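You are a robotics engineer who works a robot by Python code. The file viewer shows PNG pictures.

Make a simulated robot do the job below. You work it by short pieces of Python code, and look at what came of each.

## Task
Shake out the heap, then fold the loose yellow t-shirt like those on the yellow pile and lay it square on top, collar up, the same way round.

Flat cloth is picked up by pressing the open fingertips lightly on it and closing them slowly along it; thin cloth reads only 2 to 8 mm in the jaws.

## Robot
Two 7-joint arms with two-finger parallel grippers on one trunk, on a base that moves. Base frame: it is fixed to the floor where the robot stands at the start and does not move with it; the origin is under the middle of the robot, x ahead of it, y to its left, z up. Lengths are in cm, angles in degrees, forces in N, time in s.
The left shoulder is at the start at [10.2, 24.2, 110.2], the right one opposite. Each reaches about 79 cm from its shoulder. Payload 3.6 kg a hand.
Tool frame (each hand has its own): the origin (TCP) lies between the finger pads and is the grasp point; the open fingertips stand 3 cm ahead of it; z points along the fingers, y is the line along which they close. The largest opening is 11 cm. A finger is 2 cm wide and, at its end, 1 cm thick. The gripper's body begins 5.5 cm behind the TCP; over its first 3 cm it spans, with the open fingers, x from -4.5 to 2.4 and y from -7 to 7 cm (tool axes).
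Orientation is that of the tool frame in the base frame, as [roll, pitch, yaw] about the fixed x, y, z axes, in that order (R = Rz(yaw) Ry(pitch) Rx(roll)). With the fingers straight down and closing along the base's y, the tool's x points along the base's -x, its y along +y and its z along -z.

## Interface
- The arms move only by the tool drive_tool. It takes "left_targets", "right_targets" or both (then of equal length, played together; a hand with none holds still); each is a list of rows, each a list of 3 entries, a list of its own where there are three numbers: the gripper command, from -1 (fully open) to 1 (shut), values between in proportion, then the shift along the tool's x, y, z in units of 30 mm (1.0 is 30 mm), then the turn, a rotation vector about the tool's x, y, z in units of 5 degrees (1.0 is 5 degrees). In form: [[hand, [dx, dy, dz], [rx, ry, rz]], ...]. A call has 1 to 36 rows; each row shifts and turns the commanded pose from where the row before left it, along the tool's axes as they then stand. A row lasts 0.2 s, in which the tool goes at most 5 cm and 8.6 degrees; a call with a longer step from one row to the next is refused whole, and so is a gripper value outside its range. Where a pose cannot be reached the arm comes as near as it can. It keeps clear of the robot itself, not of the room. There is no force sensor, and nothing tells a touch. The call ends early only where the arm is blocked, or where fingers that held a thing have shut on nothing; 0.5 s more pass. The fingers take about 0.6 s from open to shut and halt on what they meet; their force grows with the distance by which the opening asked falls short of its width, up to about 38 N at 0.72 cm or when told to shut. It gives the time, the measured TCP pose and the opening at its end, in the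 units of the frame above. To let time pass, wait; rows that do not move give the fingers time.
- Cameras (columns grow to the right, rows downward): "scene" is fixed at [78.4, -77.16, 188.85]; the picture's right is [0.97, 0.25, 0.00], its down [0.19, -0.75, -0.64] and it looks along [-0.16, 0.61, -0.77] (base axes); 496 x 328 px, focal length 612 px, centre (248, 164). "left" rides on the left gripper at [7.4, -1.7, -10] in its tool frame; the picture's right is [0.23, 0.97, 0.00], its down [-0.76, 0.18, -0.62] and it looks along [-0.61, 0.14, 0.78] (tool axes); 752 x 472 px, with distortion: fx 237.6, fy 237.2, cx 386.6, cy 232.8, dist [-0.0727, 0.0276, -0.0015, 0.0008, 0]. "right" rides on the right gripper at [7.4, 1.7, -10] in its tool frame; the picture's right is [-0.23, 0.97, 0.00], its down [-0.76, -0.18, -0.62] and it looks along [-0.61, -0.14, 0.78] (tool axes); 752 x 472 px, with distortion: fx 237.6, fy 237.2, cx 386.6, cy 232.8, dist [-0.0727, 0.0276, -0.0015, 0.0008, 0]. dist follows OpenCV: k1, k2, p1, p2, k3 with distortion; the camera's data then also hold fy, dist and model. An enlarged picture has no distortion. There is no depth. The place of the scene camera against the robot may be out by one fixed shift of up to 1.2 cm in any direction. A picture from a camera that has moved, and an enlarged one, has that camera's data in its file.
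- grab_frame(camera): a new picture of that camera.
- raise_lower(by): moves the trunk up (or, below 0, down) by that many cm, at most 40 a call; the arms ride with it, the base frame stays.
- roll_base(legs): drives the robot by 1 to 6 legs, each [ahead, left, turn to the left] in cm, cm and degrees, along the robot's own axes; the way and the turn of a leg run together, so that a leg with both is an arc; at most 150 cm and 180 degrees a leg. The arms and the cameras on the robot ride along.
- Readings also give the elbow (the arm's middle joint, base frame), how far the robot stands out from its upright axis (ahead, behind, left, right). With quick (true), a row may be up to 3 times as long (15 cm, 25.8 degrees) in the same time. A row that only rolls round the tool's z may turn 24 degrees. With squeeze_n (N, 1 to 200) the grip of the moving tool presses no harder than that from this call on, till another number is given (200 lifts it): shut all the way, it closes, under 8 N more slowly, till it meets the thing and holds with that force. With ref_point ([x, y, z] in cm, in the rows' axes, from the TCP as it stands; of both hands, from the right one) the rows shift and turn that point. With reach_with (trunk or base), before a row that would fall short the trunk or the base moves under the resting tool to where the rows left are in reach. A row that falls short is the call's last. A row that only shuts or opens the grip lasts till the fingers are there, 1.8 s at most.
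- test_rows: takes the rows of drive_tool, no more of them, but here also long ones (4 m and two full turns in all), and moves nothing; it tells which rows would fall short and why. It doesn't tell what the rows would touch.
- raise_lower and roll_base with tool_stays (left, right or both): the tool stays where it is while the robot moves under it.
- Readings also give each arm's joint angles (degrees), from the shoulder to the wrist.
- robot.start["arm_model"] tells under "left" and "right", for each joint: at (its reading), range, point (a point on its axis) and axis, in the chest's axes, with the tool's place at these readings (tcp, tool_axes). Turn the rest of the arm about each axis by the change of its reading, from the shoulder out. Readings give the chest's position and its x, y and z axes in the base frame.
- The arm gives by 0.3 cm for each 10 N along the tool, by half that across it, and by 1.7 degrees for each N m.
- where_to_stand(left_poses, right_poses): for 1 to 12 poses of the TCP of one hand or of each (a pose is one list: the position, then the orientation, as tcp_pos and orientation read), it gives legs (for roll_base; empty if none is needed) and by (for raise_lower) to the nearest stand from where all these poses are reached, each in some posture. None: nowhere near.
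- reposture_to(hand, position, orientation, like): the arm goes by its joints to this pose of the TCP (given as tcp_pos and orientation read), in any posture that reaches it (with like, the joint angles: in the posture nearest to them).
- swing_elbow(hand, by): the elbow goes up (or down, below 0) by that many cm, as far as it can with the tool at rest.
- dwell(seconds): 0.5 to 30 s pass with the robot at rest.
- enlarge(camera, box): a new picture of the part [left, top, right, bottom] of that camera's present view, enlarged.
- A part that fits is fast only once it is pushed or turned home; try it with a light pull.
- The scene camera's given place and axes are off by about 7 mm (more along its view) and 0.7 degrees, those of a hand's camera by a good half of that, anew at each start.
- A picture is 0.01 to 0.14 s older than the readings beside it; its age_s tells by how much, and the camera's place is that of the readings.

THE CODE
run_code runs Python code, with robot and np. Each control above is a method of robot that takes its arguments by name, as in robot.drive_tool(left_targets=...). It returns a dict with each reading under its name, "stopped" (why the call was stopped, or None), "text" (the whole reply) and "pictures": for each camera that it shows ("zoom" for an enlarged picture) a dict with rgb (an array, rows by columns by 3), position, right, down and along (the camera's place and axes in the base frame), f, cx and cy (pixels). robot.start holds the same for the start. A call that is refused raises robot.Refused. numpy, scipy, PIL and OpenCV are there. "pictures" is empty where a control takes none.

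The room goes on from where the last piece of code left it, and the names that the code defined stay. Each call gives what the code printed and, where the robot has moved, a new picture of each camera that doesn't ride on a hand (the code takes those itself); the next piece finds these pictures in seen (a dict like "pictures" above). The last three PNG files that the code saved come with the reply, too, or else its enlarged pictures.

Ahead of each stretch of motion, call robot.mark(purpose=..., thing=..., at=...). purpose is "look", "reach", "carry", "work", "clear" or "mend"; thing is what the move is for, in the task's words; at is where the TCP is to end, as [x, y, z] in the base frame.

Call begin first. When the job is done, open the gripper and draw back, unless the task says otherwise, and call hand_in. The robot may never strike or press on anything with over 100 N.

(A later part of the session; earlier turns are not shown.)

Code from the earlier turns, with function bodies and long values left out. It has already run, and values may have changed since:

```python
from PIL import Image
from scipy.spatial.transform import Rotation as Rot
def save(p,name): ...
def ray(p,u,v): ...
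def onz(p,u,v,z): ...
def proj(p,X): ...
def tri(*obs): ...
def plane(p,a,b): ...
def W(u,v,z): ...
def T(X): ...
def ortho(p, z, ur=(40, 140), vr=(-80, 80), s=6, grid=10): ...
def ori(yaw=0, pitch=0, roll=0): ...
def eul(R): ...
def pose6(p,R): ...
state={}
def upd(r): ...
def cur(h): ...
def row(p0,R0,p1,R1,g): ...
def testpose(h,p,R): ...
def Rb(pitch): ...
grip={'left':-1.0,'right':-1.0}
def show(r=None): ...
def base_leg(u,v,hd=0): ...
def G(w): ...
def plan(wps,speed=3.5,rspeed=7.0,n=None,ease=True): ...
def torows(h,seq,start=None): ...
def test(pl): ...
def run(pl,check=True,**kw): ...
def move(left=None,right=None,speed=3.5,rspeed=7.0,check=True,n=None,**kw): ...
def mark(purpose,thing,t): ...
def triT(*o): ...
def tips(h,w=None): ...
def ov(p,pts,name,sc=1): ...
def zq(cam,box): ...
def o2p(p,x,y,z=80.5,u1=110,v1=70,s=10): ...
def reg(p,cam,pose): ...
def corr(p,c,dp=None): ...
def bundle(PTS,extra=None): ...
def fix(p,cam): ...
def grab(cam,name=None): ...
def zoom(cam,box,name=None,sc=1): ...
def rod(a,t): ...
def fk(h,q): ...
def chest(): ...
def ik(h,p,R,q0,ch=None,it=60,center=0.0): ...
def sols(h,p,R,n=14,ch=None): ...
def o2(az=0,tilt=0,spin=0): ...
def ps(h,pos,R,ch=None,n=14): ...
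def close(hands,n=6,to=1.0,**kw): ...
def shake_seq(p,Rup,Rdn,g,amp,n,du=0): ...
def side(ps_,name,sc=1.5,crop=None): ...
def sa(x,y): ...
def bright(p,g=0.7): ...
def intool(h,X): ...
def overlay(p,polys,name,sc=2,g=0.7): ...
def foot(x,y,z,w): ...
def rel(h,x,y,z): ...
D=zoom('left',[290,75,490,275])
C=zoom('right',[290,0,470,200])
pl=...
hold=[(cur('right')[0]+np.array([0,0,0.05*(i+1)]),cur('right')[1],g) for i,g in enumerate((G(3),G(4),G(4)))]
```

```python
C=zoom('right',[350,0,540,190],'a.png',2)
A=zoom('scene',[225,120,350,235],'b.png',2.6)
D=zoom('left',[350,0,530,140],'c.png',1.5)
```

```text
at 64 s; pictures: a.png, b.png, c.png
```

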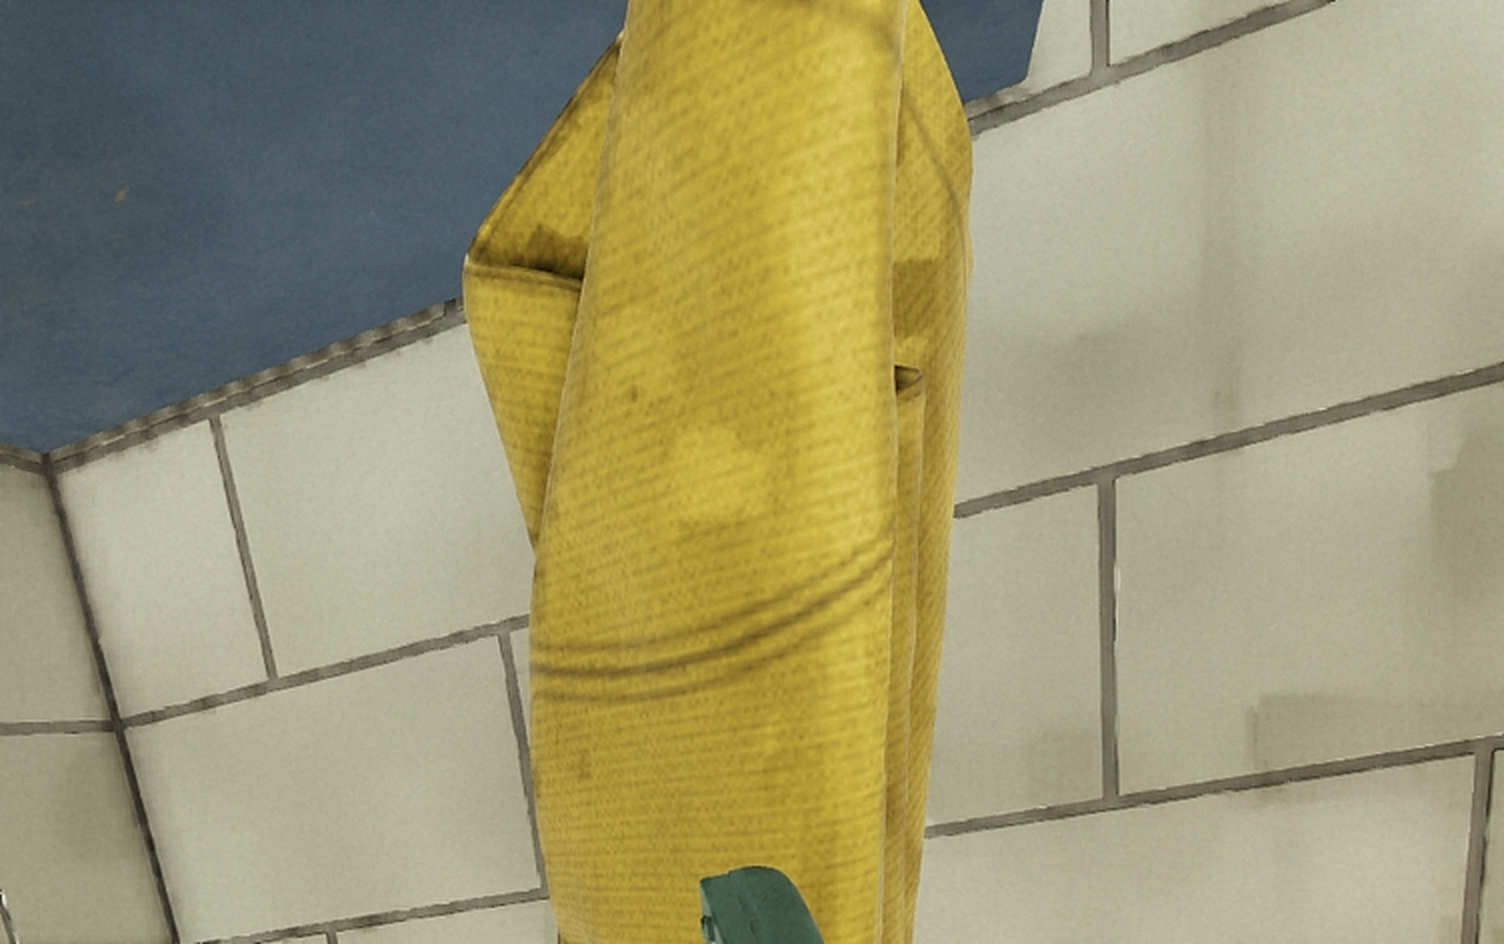

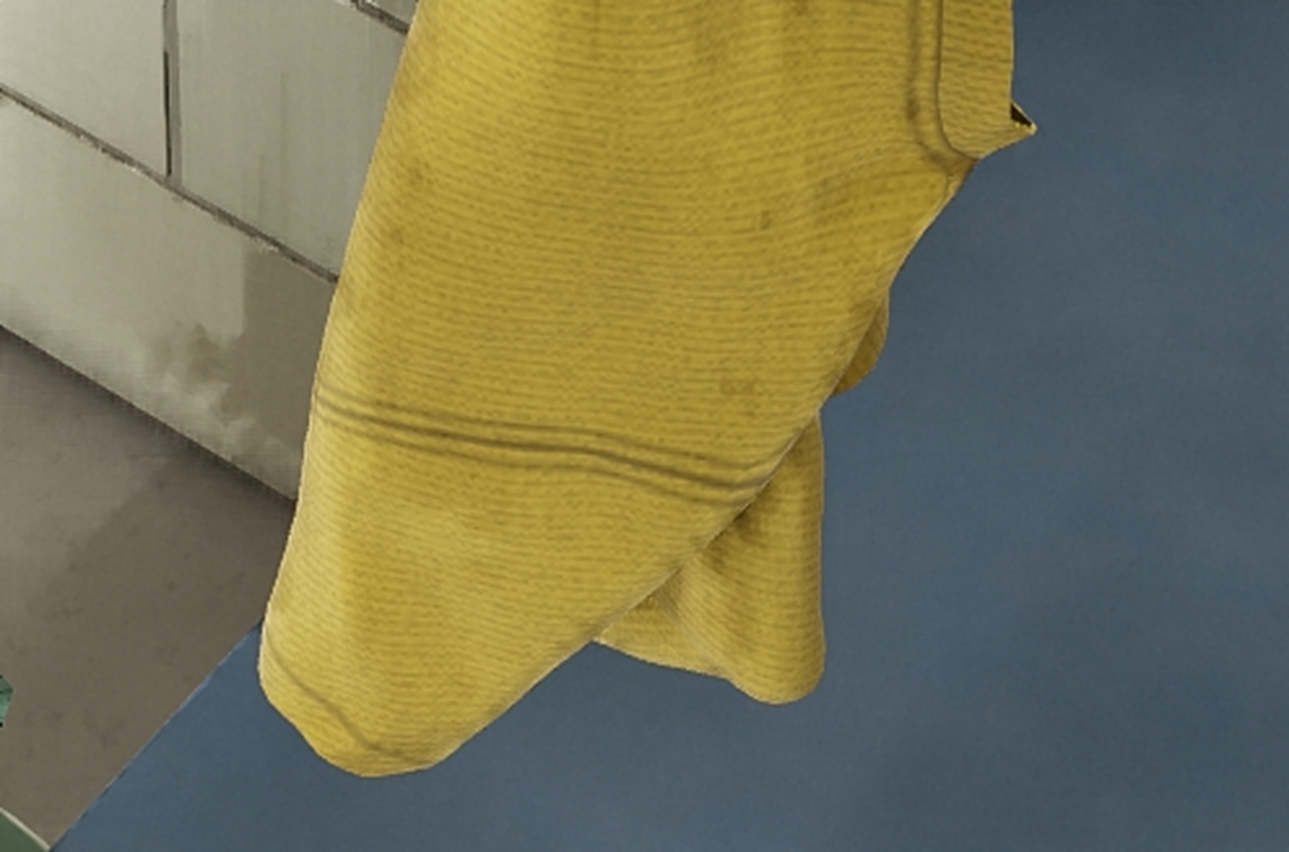

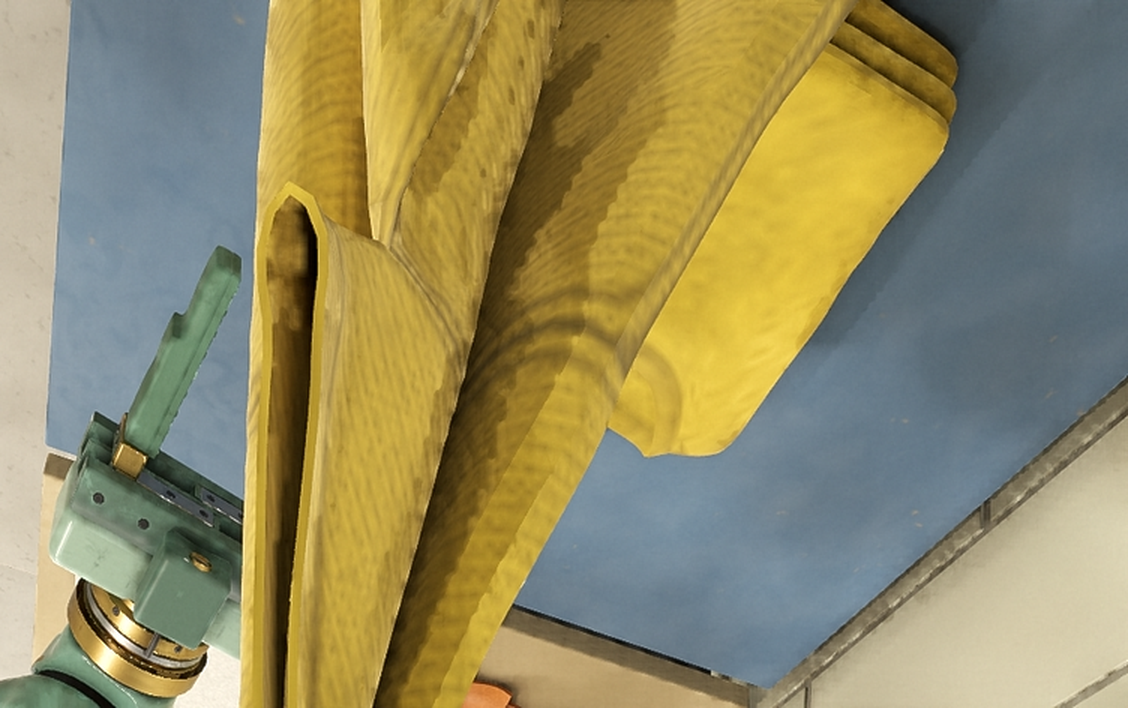

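```python
print('shoulder',triT((A,765/2.6,485/2.6),(C,531/2,668/2)),triT((A,765/2.6,485/2.6),(C,531/2,668/2),(D,622/1.5,372/1.5)))
print('seam in',triT((A,316/2.6,402/2.6),(C,888/2,572/2)))
def edge_match(p1,uv,p2,poly,zr=(90,125)):
    o,d=ray(p1,*uv);best=None
    for i in range(len(poly)-1):
        for s in np.linspace(0,1,40):
            q=np.array(poly[i])*(1-s)+np.array(poly[i+1])*s;X,e=tri((p1,*uv),(p2,*q))
            if best is None or e[0]<best[1]:best=(X,e[0],q)
    return T(best[0]).round(1),best[1],best[2].round(0)
poly=[(531/2,668/2),(537/2,560/2),(585/2,270/2),(605/2,130/2),(628/2,0)]
for uv in[(690,560),(595,640),(510,705),(440,760)]:print(uv,edge_match(A,(uv[0]/2.6,uv[1]/2.6),C,poly))
poly=[(893/2,0),(893/2,300/2),(888/2,572/2)]
for uv in[(262,660),(295,520)]:print(uv,edge_match(A,(uv[0]/2.6,uv[1]/2.6),C,poly))
print('cuff line',triT((A,268/2.6,648/2.6),(C,895/2,40/2)))
print('body corner',triT((A,790/2.6,700/2.6),(C,466/2,262/2)))
```

```text
shoulder (array([ 72.79,  11.04, 107.67]), [0.42, 0.42]) (array([ 75.44,   2.74, 114.46]), [2.95, 7.93, 7.25])
seam in (array([ 63.59,   6.69, 107.97]), [0.37, 0.37])
(690, 560) (array([69.9, 13.8, 98.8]), 0.0, array([292., 139.]))
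(595, 640) (array([68.2, 12.6, 95.4]), 0.0, array([308.,  33.]))
(510, 705) (array([67.5,  9.7, 95.5]), 0.16, array([314.,   0.]))
(440, 760) (array([67.3,  6.8, 96.8]), 0.36, array([314.,   0.]))
(262, 660) (array([62.9,  5.4, 99.1]), 0.55, array([446.,   0.]))
(295, 520) (array([ 62.5,   7.7, 101.1]), 0.0, array([446.,  88.]))
cuff line (array([62.95,  5.47, 99.58]), [0.6, 0.6])
body corner (array([73.21, 13.01, 97.4 ]), [0.5, 0.5])
at 64 s; pictures: none, as the robot has not moved
```

```python
def tr(h,pos,R,ch=None,q0=None):
    q,e,m=ik(h,W(*pos),R,q0 if q0 is not None else state[h+'_joint angles'],ch,center=0.15,it=80);c,Rc=ch or chest()
    print(h,pos,q.round(0).astype(int).tolist(),'err',round(e,3),'margin',round(m),'elb',T(c+Rc@fk(h,q)[3][3]).round(0));return q
for pos,o in[((58,16,148),(-205,15)),((58,16,148),(-205,0)),((56,16,148),(-195,25)),((70,20,150),(45,40)),((70,22,150),(55,40))]:
    print(o,test(plan({'left':[(((pos[0]+68)/2,pos[1],150),o2((o[0]-85)/2,(o[1]+40)/2)),(pos,o2(*o))]})))
for pos,o in[((60,8,96),(100,65)),((60,8,96),(120,65)),((66,16,98),(0,65)),((66,16,98),(15,70))]:
    print(o,test(plan({'right':[(pos,o2(*o))]})));ps('right',pos,o2(*o))
```

```text
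(-205, 15) left hand would fall short: row 4, 5, 6, 7, 8, 9, 10, 11, 12, 13, 14, 15, 16, 17, 18, 19 (row 4: joint 5 at its end (1 is at the shoulder); short by 0.6 cm and 7.0 degrees; another posture of the arm reaches the last pose; with reach_with the robot looks for a place from which the rows are in reach)
(-205, 0) left hand would fall short: row 4, 5, 6, 7, 8, 9, 10, 11, 12, 13, 14, 15, 16, 17, 18 (row 4: joint 5 at its end (1 is at the shoulder); short by 0.7 cm and 7.0 degrees; another posture of the arm reaches the last pose; with reach_with the robot looks for a place from which the rows are in reach)
(-195, 25) left hand would fall short: row 4, 5, 6, 7, 8, 9, 10, 11, 12, 13, 14, 15, 16, 17 (row 4: joint 5 at its end (1 is at the shoulder); short by 0.8 cm and 7.0 degrees; another posture of the arm reaches the last pose; with reach_with the robot looks for a place from which the rows are in reach)
(45, 40) every row is in reach
(55, 40) every row is in reach
(100, 65) every row is in reach
right (60, 8, 96) [([22, 22, -39, 85, 115, -80, -58], 45, [38.0, -24.0, 107.0]), ([57, 35, -97, 85, -46, 42, 66], 50, [48.0, -29.0, 119.0]), ([80, 25, -135, 85, -145, -39, -135], 12, [54.0, -25.0, 126.0])]
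(120, 65) every row is in reach
right (60, 8, 96) [([57, 25, -90, 69, -63, 74, 53], 48, [50.0, -25.0, 117.0]), ([32, 14, -40, 69, 128, -107, -60], 36, [43.0, -20.0, 109.0]), ([81, 15, -138, 69, -151, -65, -119], 9, [56.0, -20.0, 126.0])]
(0, 65) every row is in reach
right (66, 16, 98) [([10, -8, -54, 88, -33, -74, 85], 15, [32.0, -7.0, 104.0]), ([29, 1, -76, 88, 114, 94, -128], 24, [41.0, -12.0, 107.0])]
(15, 70) every row is in reach
right (66, 16, 98) [([14, 3, -59, 93, -30, -60, 80], 26, [34.0, -13.0, 104.0]), ([31, 10, -80, 93, 120, 76, -121], 33, [41.0, -16.0, 107.0])]
at 64 s; pictures: scene
```

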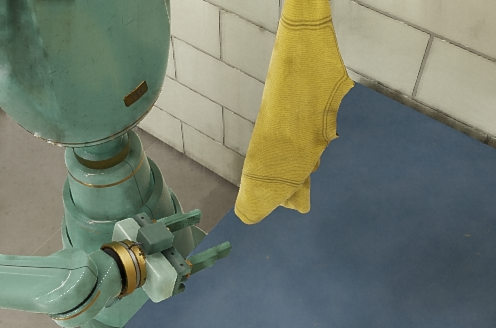

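```python
pl=plan({'left':[((64,15,152),o2(-85,48,-100))],'right':[((66,-4,100),o2(105,68),G(4))]},speed=2.5,rspeed=6)
print(test(pl))
mark('reach','other sleeve of the loose yellow t-shirt',(60,12,98))
if run(pl):
    upd(robot.dwell(seconds=1.0));show()
    Lp=grab('left','l.png');Rp=grab('right','r.png');A=zoom('scene',[140,0,370,310],'c.png',2.4)
```

```text
every row is in reach
left T [ 64.1  15.  152. ] fing [ 0.06 -0.74 -0.67] y [-0.11 -0.67  0.74] w 0.25 elb [ 56.  42. 140.] q [96.9, 15.8, -30.2, 85.8, 147.5, -129.8, -58.7]
right T [ 66.  -4. 100.] fing [-0.25  0.89 -0.37] y [-0.96 -0.26  0.  ] w 4.15 elb [ 45. -31. 116.] q [43.7, 36.9, -57.6, 68.8, 152.7, -90.2, -72.7]
t 69.6 base [22.4  9.9] 0.0 out [54.0, 32.0, 38.0, 48.0] chest [ 24.   10.1 134.6] [-45.9, 30.4] stopped None
at 70 s; pictures: scene, l.png, r.png, c.png
```

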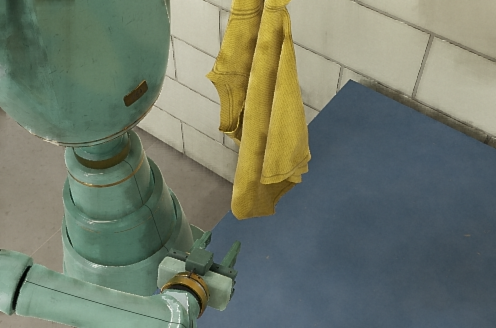

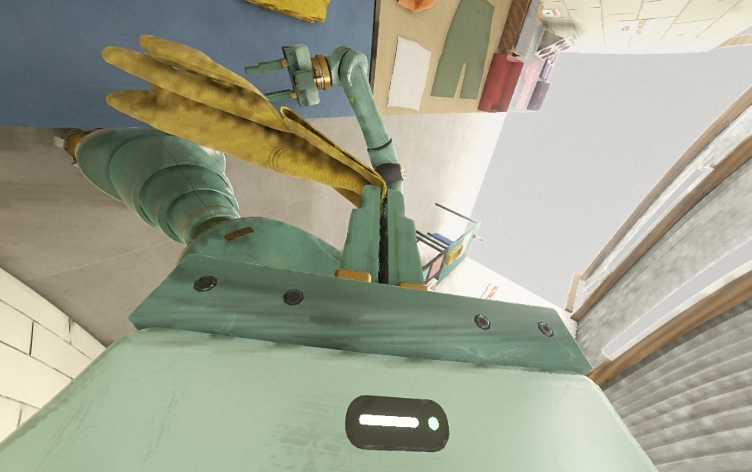

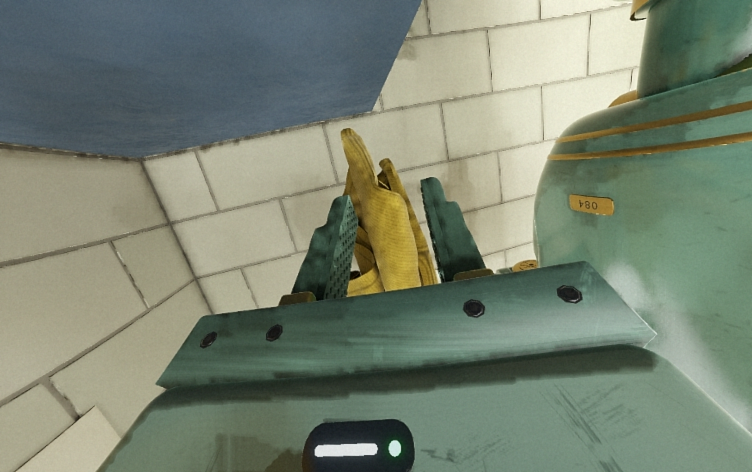

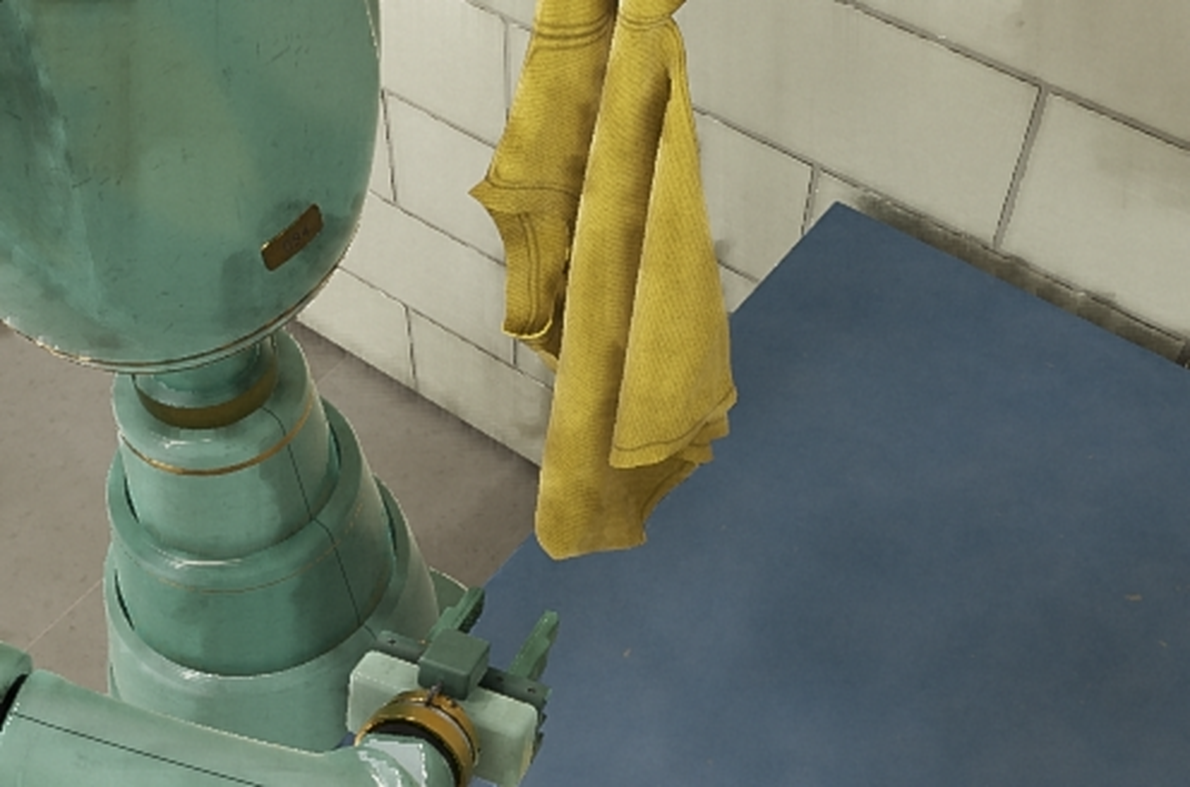

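```python
C=zoom('right',[310,115,470,300]);bright(C,0.8).resize((1504,944),Image.LANCZOS).save('a.png')
A=zoom('scene',[190,60,330,230],'b.png',2.6)
D=zoom('left',[85,10,330,200],'c.png',1.7)
```

```text
at 72 s; pictures: a.png, b.png, c.png
```

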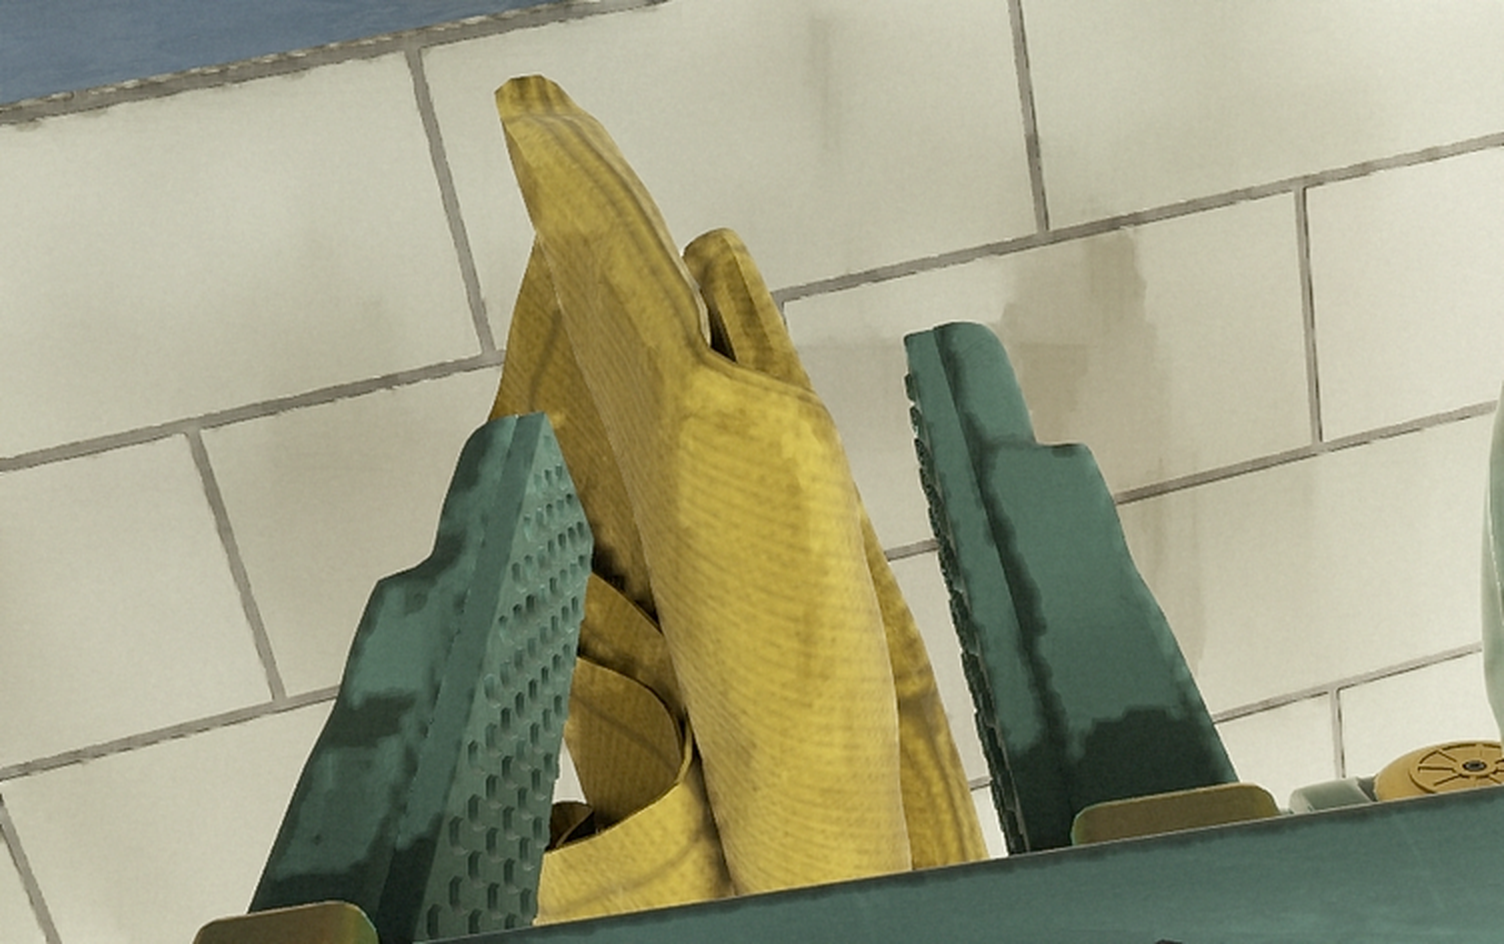

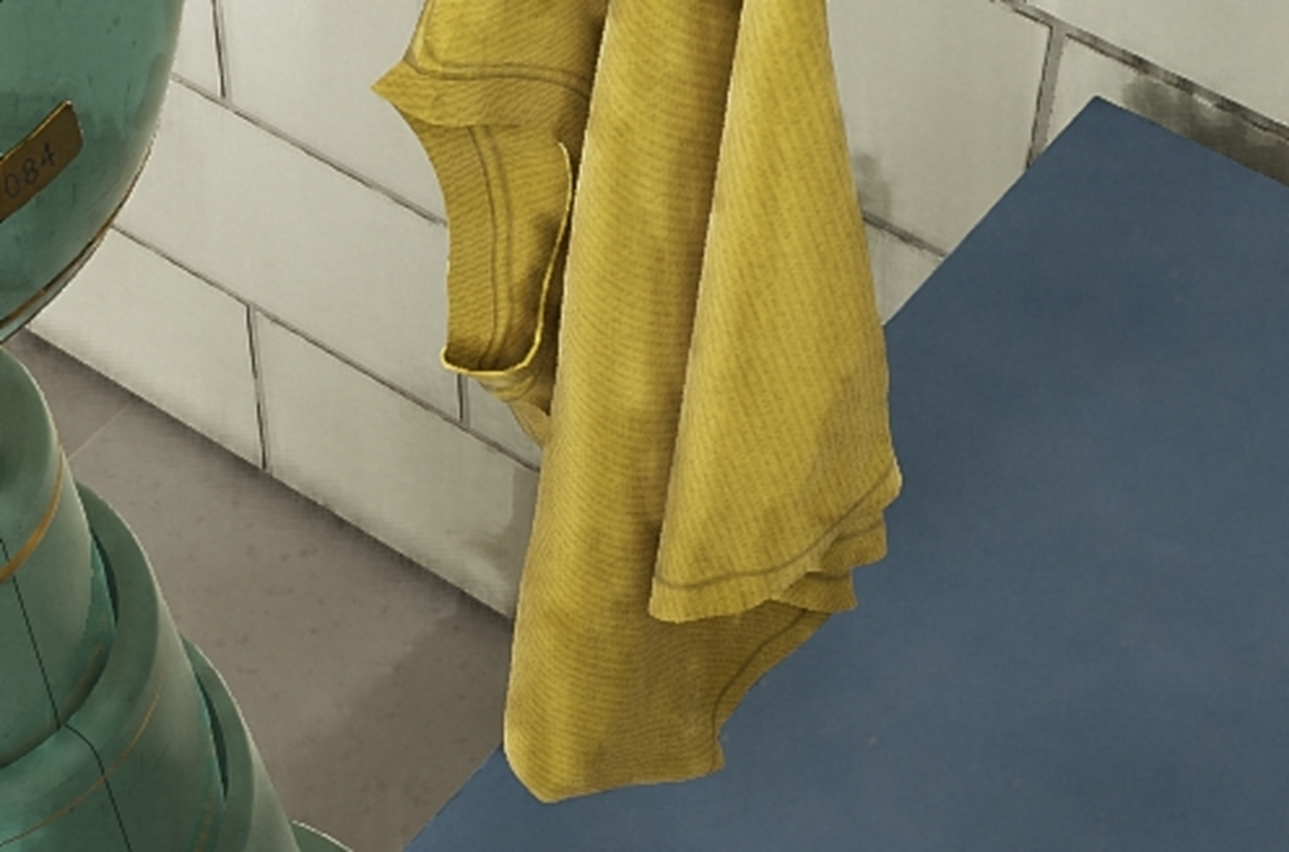

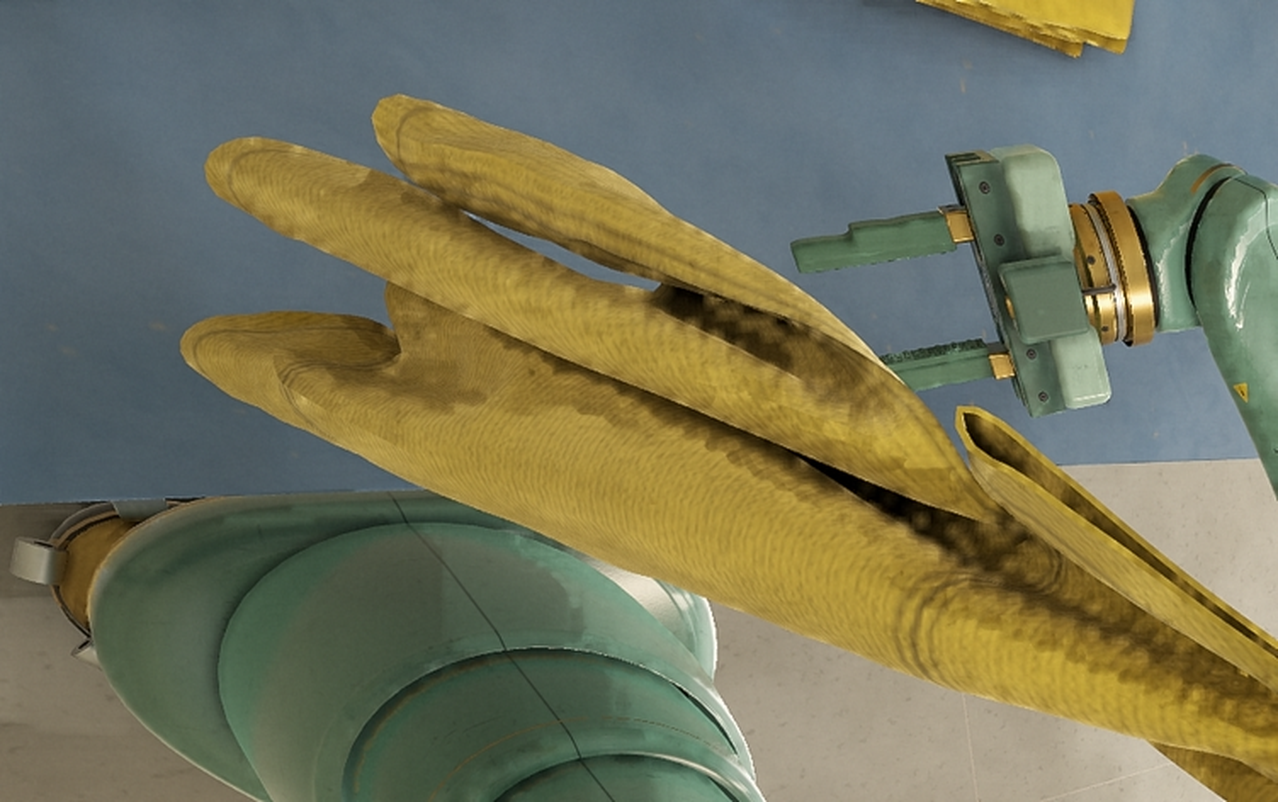

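```python
print('body low',triT((C,520/2,80/2),(A,722/2.6,768/2.6)))
print('body fold bottom',triT((C,700/2,365/2),(A,548/2.6,800/2.6)),triT((C,825/2,400/2),(A,507/2.6,755/2.6)))
o,d=ray(C,720/2,232/2);print(T(o),T(d))
for nm,uv in[('cuff',(720,232)),('cuff l',(686,255)),('edge',(790,345)),('edge2',(875,540)),('shoulder',(925,700))]:
    o,d=ray(C,uv[0]/2,uv[1]/2);print(nm,[T(o+d*t).round(1).tolist() for t in(26,30,34,38)])
for uv in[(185,345),(280,372),(390,285),(210,165),(385,105)]:
    o,d=ray(D,uv[0]/1.7,uv[1]/1.7);print(uv,[T(onz(D,uv[0]/1.7,uv[1]/1.7,z)).round(1).tolist() for z in(92,98,104,112)])
print('collar',[T(onz(A,445/2.6,355/2.6,z)).round(1).tolist() for z in(114,117,120)],[T(onz(A,543/2.6,440/2.6,z)).round(1).tolist() for z in(105,108,111)])
```

```text
body low (array([66.61, 12.71, 92.17]), [0.5, 0.5])
body fold bottom (array([64.99,  4.25, 98.41]), [0.2, 0.2]) (array([63.08,  4.31, 99.47]), [0.27, 0.27])
[ 67.47962949 -15.65925089  96.72121315] [-0.17238405  0.9849543  -0.01219718]
cuff [[63.0, 9.9, 96.4], [62.3, 13.9, 96.4], [61.6, 17.8, 96.3], [60.9, 21.8, 96.3]]
cuff l [[63.8, 10.1, 96.7], [63.2, 14.0, 96.7], [62.7, 18.0, 96.7], [62.1, 22.0, 96.7]]
edge [[62.1, 9.7, 99.0], [61.2, 13.6, 99.3], [60.4, 17.5, 99.7], [59.6, 21.4, 100.0]]
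edge2 [[61.3, 8.7, 103.4], [60.4, 12.5, 104.4], [59.4, 16.2, 105.4], [58.5, 19.9, 106.5]]
shoulder [[61.2, 7.5, 106.8], [60.2, 11.0, 108.3], [59.3, 14.6, 109.9], [58.3, 18.2, 111.4]]
(185, 345) [[63.3, 20.3, 92.0], [63.9, 20.6, 98.0], [64.6, 20.9, 104.0], [65.5, 21.2, 112.0]]
(280, 372) [[62.4, 17.9, 92.0], [63.1, 18.4, 98.0], [63.9, 18.9, 104.0], [64.9, 19.6, 112.0]]
(390, 285) [[65.9, 13.2, 92.0], [66.3, 14.1, 98.0], [66.8, 15.0, 104.0], [67.4, 16.3, 112.0]]
(210, 165) [[69.5, 17.2, 92.0], [69.6, 17.8, 98.0], [69.7, 18.3, 104.0], [69.9, 19.1, 112.0]]
(385, 105) [[72.3, 11.1, 92.0], [72.2, 12.2, 98.0], [72.1, 13.3, 104.0], [71.9, 14.8, 112.0]]
collar [[58.5, 7.8, 114.0], [60.2, 5.7, 117.0], [61.9, 3.6, 120.0]] [[58.6, 12.9, 105.0], [60.1, 10.8, 108.0], [61.7, 8.8, 111.0]]
at 72 s; pictures: none, as the robot has not moved
```

```python
pl=plan({'left':[((67,15,152),o2(-85,48,-76))],'right':[((63,-1,100),o2(72,72),G(4.5))]},speed=2,rspeed=4)
print(test(pl))
mark('reach','other sleeve of the loose yellow t-shirt',(66,12,98))
if run(pl):
    upd(robot.dwell(seconds=1.0));show()
    Lp=grab('left');Rp=grab('right','r.png');A=zoom('scene',[190,60,350,235],'b.png',2.6);D=zoom('left',[100,0,400,200],'c.png',1.7)
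```

```text
every row is in reach
left T [ 67.   15.1 152. ] fing [ 0.06 -0.74 -0.67] y [ 0.29 -0.63  0.72] w 0.25 elb [ 56.  42. 141.] q [100.1, 17.2, -35.9, 78.2, 146.2, -124.7, -45.5]
right T [ 63.  -1. 100.] fing [ 0.3   0.9  -0.31] y [-0.95  0.31 -0.  ] w 4.45 elb [ 35. -36. 114.] q [22.1, 47.8, -51.3, 101.6, 127.3, -33.3, -72.5]
t 75.5 base [22.4  9.9] 0.0 out [53.0, 32.0, 39.0, 54.0] chest [ 24.   10.1 134.5] [-45.9, 30.4] stopped None
at 76 s; pictures: scene, r.png, b.png, c.png
```

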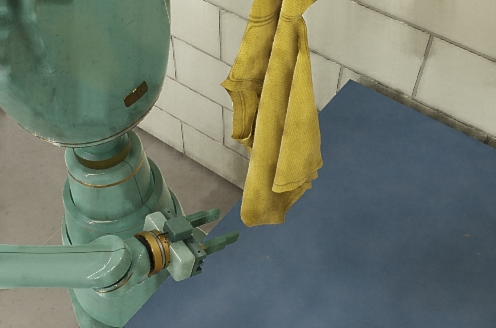

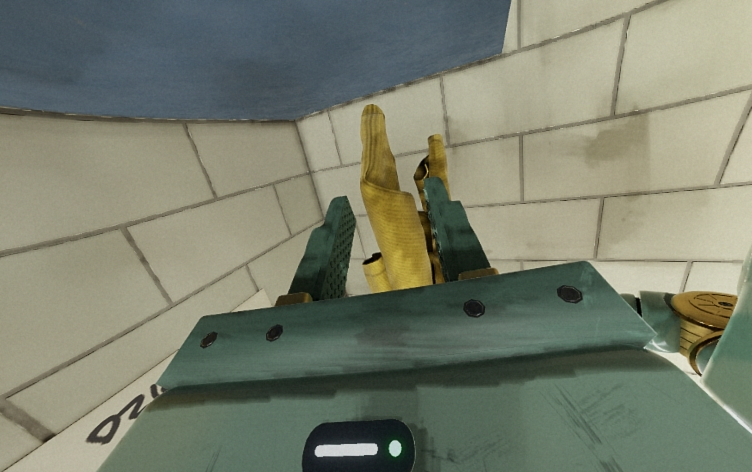

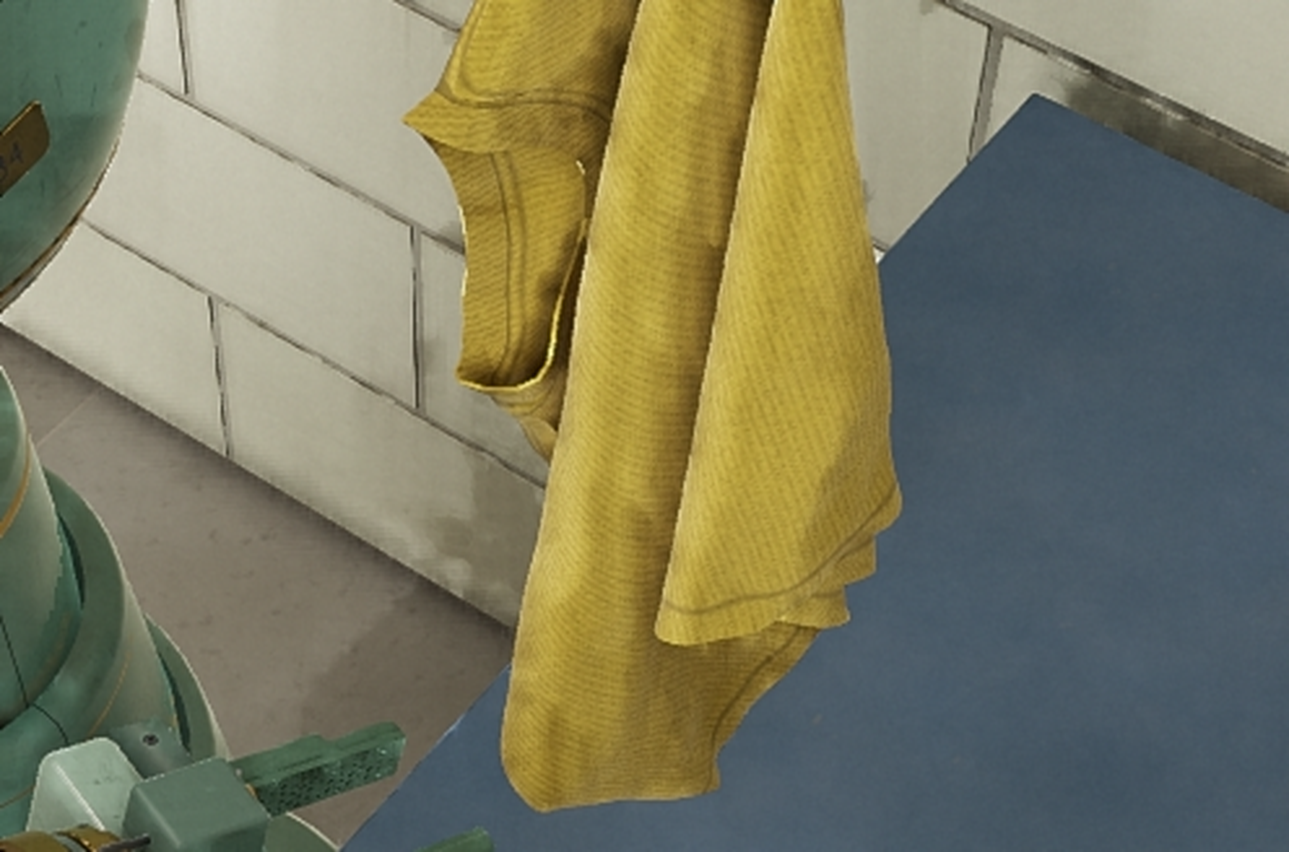

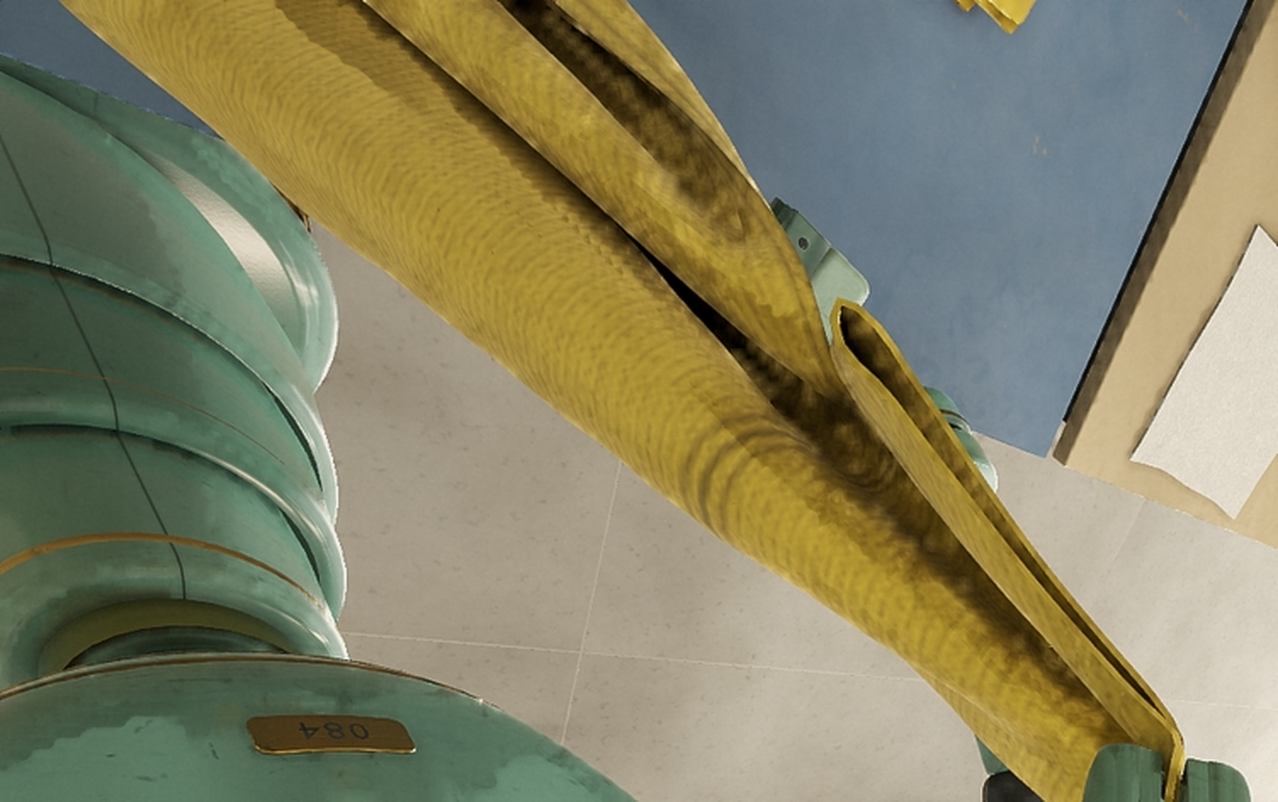

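```python
Cp=C
C=zoom('right',[330,90,480,260]);bright(C,0.75).resize((1504,944),Image.LANCZOS).save('a.png')
C4=zoom('right',[395,120,475,215]);bright(C4,0.7).resize((1504,944),Image.LANCZOS).save('b.png')
save(Lp,'c.png')
```

```text
at 76 s; pictures: a.png, b.png, c.png
```

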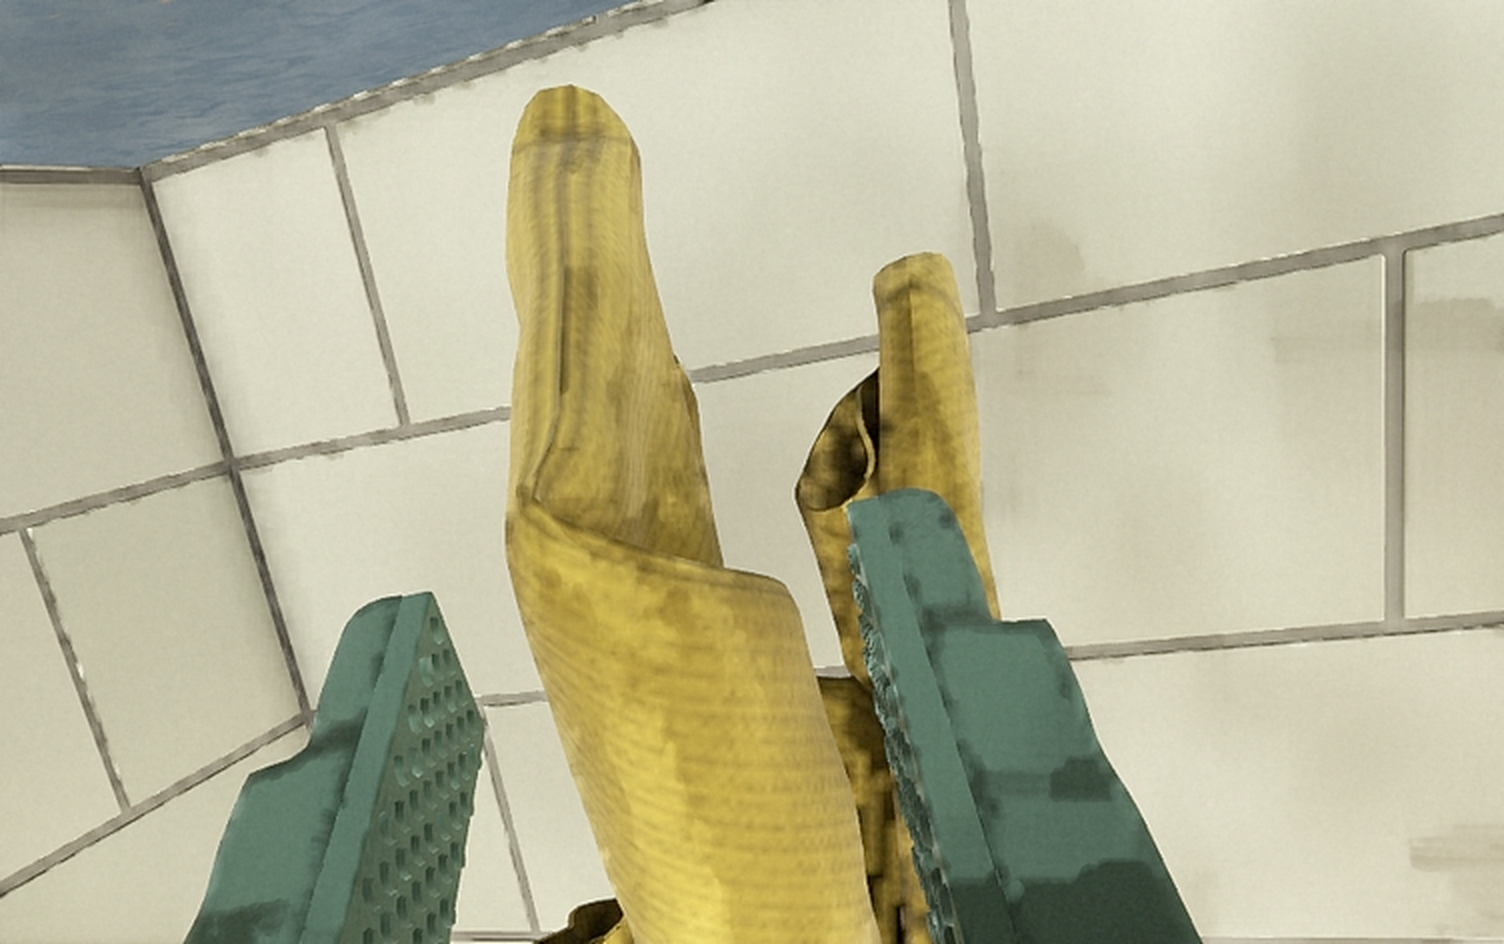

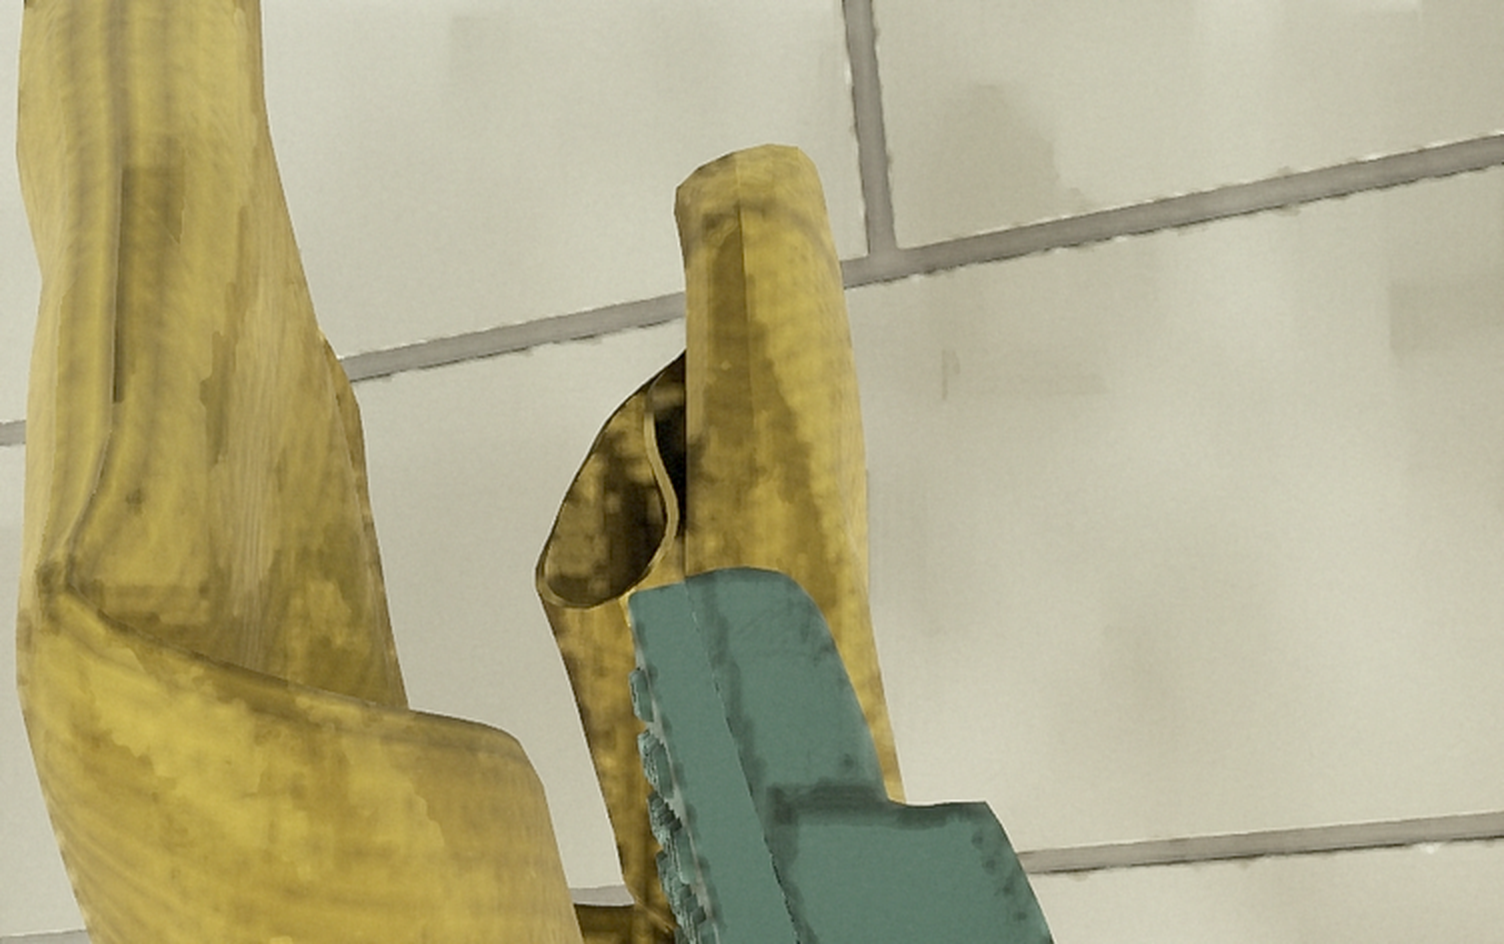

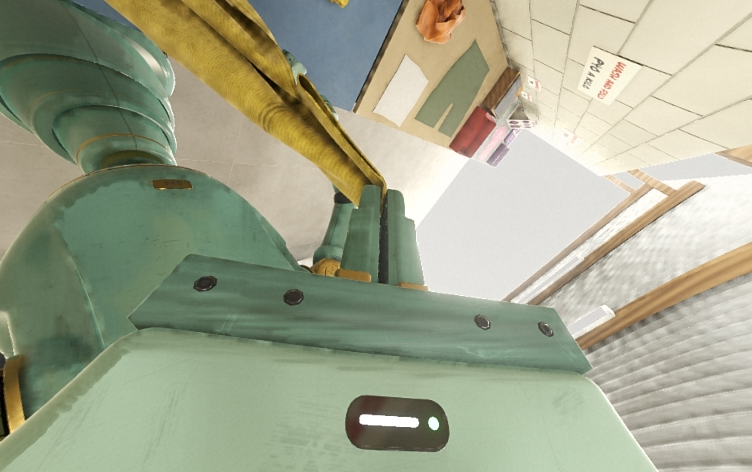

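```python
b1=triT((C,570/2,88/2),(A,717/2.6,790/2.6));b2=triT((C,522/2,505/2),(A,545/2.6,808/2.6));b3=triT((C,785/2,585/2),(A,503/2.6,765/2.6));print(b1,b2,b3)
P0=np.array([[66.61,12.71,92.17],[64.99,4.25,98.41],[63.08,4.31,99.47]]);P1=np.array([b1[0],b2[0],b3[0]])
a0=P0[:,:2]-P0[:,:2].mean(0);a1=P1[:,:2]-P1[:,:2].mean(0);ang=np.arctan2((a0[:,0]*a1[:,1]-a0[:,1]*a1[:,0]).sum(),(a0*a1).sum());print(np.degrees(ang),P1.mean(0)-P0.mean(0))
Rz=Rot.from_euler('z',ang).as_matrix();c0=W(*P0.mean(0));c1=W(*P1.mean(0))
Cq=dict(Cp);Cq['position']=Rz@(Cp['position']-c0)+c1
for k in('right','down','along'):Cq[k]=Rz@Cp[k]
print('cuff top',triT((Cq,722/2,231/2),(C,922/2,254/2)),triT((Cq,725/2,262/2),(C,915/2,288/2)))
o,d=ray(C,915/2,256/2);print([T(o+d*t).round(1).tolist() for t in(24,26,28,30,32)])
o,d=ray(C,830/2,510/2);print([T(o+d*t).round(1).tolist() for t in(26,28,30,32,34)])
```

```text
(array([68.92, 12.77, 91.55]), [0.63, 0.63]) (array([66.89,  4.46, 97.9 ]), [0.15, 0.15]) (array([64.21,  4.68, 99.2 ]), [0.98, 0.98])
-5.2401304465005305 [ 1.78        0.21333333 -0.46666667]
cuff top (array([64.1 , 21.03, 95.92]), [0.13, 0.13]) (array([64.25, 20.51, 96.7 ]), [0.03, 0.03])
[[62.5, 12.2, 96.0], [62.9, 14.2, 96.0], [63.3, 16.2, 96.0], [63.7, 18.1, 96.0], [64.1, 20.1, 96.0]]
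[[65.0, 13.3, 100.2], [65.6, 15.2, 100.6], [66.1, 17.1, 100.9], [66.7, 19.0, 101.2], [67.2, 20.9, 101.6]]
at 76 s; pictures: none, as the robot has not moved
```

```python
pl=plan({'right':[((57,7,98.5),o2(52,75),G(4.5))]},speed=2.5,rspeed=5)
print(test(pl))
C_1=C
if run(pl):
    show()
    Rp=grab('right','r.png');C=zoom('right',[310,80,480,260]);bright(C,0.75).resize((1504,944),Image.LANCZOS).save('a.png')
```

```text
every row is in reach
left T [ 66.9  15.1 152. ] fing [ 0.06 -0.74 -0.67] y [ 0.29 -0.62  0.73] w 0.25 elb [ 56.  42. 141.] q [100.1, 17.2, -35.9, 78.2, 146.2, -124.7, -45.5]
right T [57.   7.  98.5] fing [ 0.59  0.76 -0.26] y [-0.79  0.61 -0.  ] w 4.45 elb [ 41. -34. 115.] q [39.3, 44.2, -95.4, 115.0, 115.1, 33.9, -88.5]
t 77.4 base [22.4  9.9] 0.0 out [53.0, 32.0, 39.0, 50.0] chest [ 24.   10.1 134.5] [-45.9, 30.4] stopped None
at 78 s; pictures: scene, r.png, a.png
```

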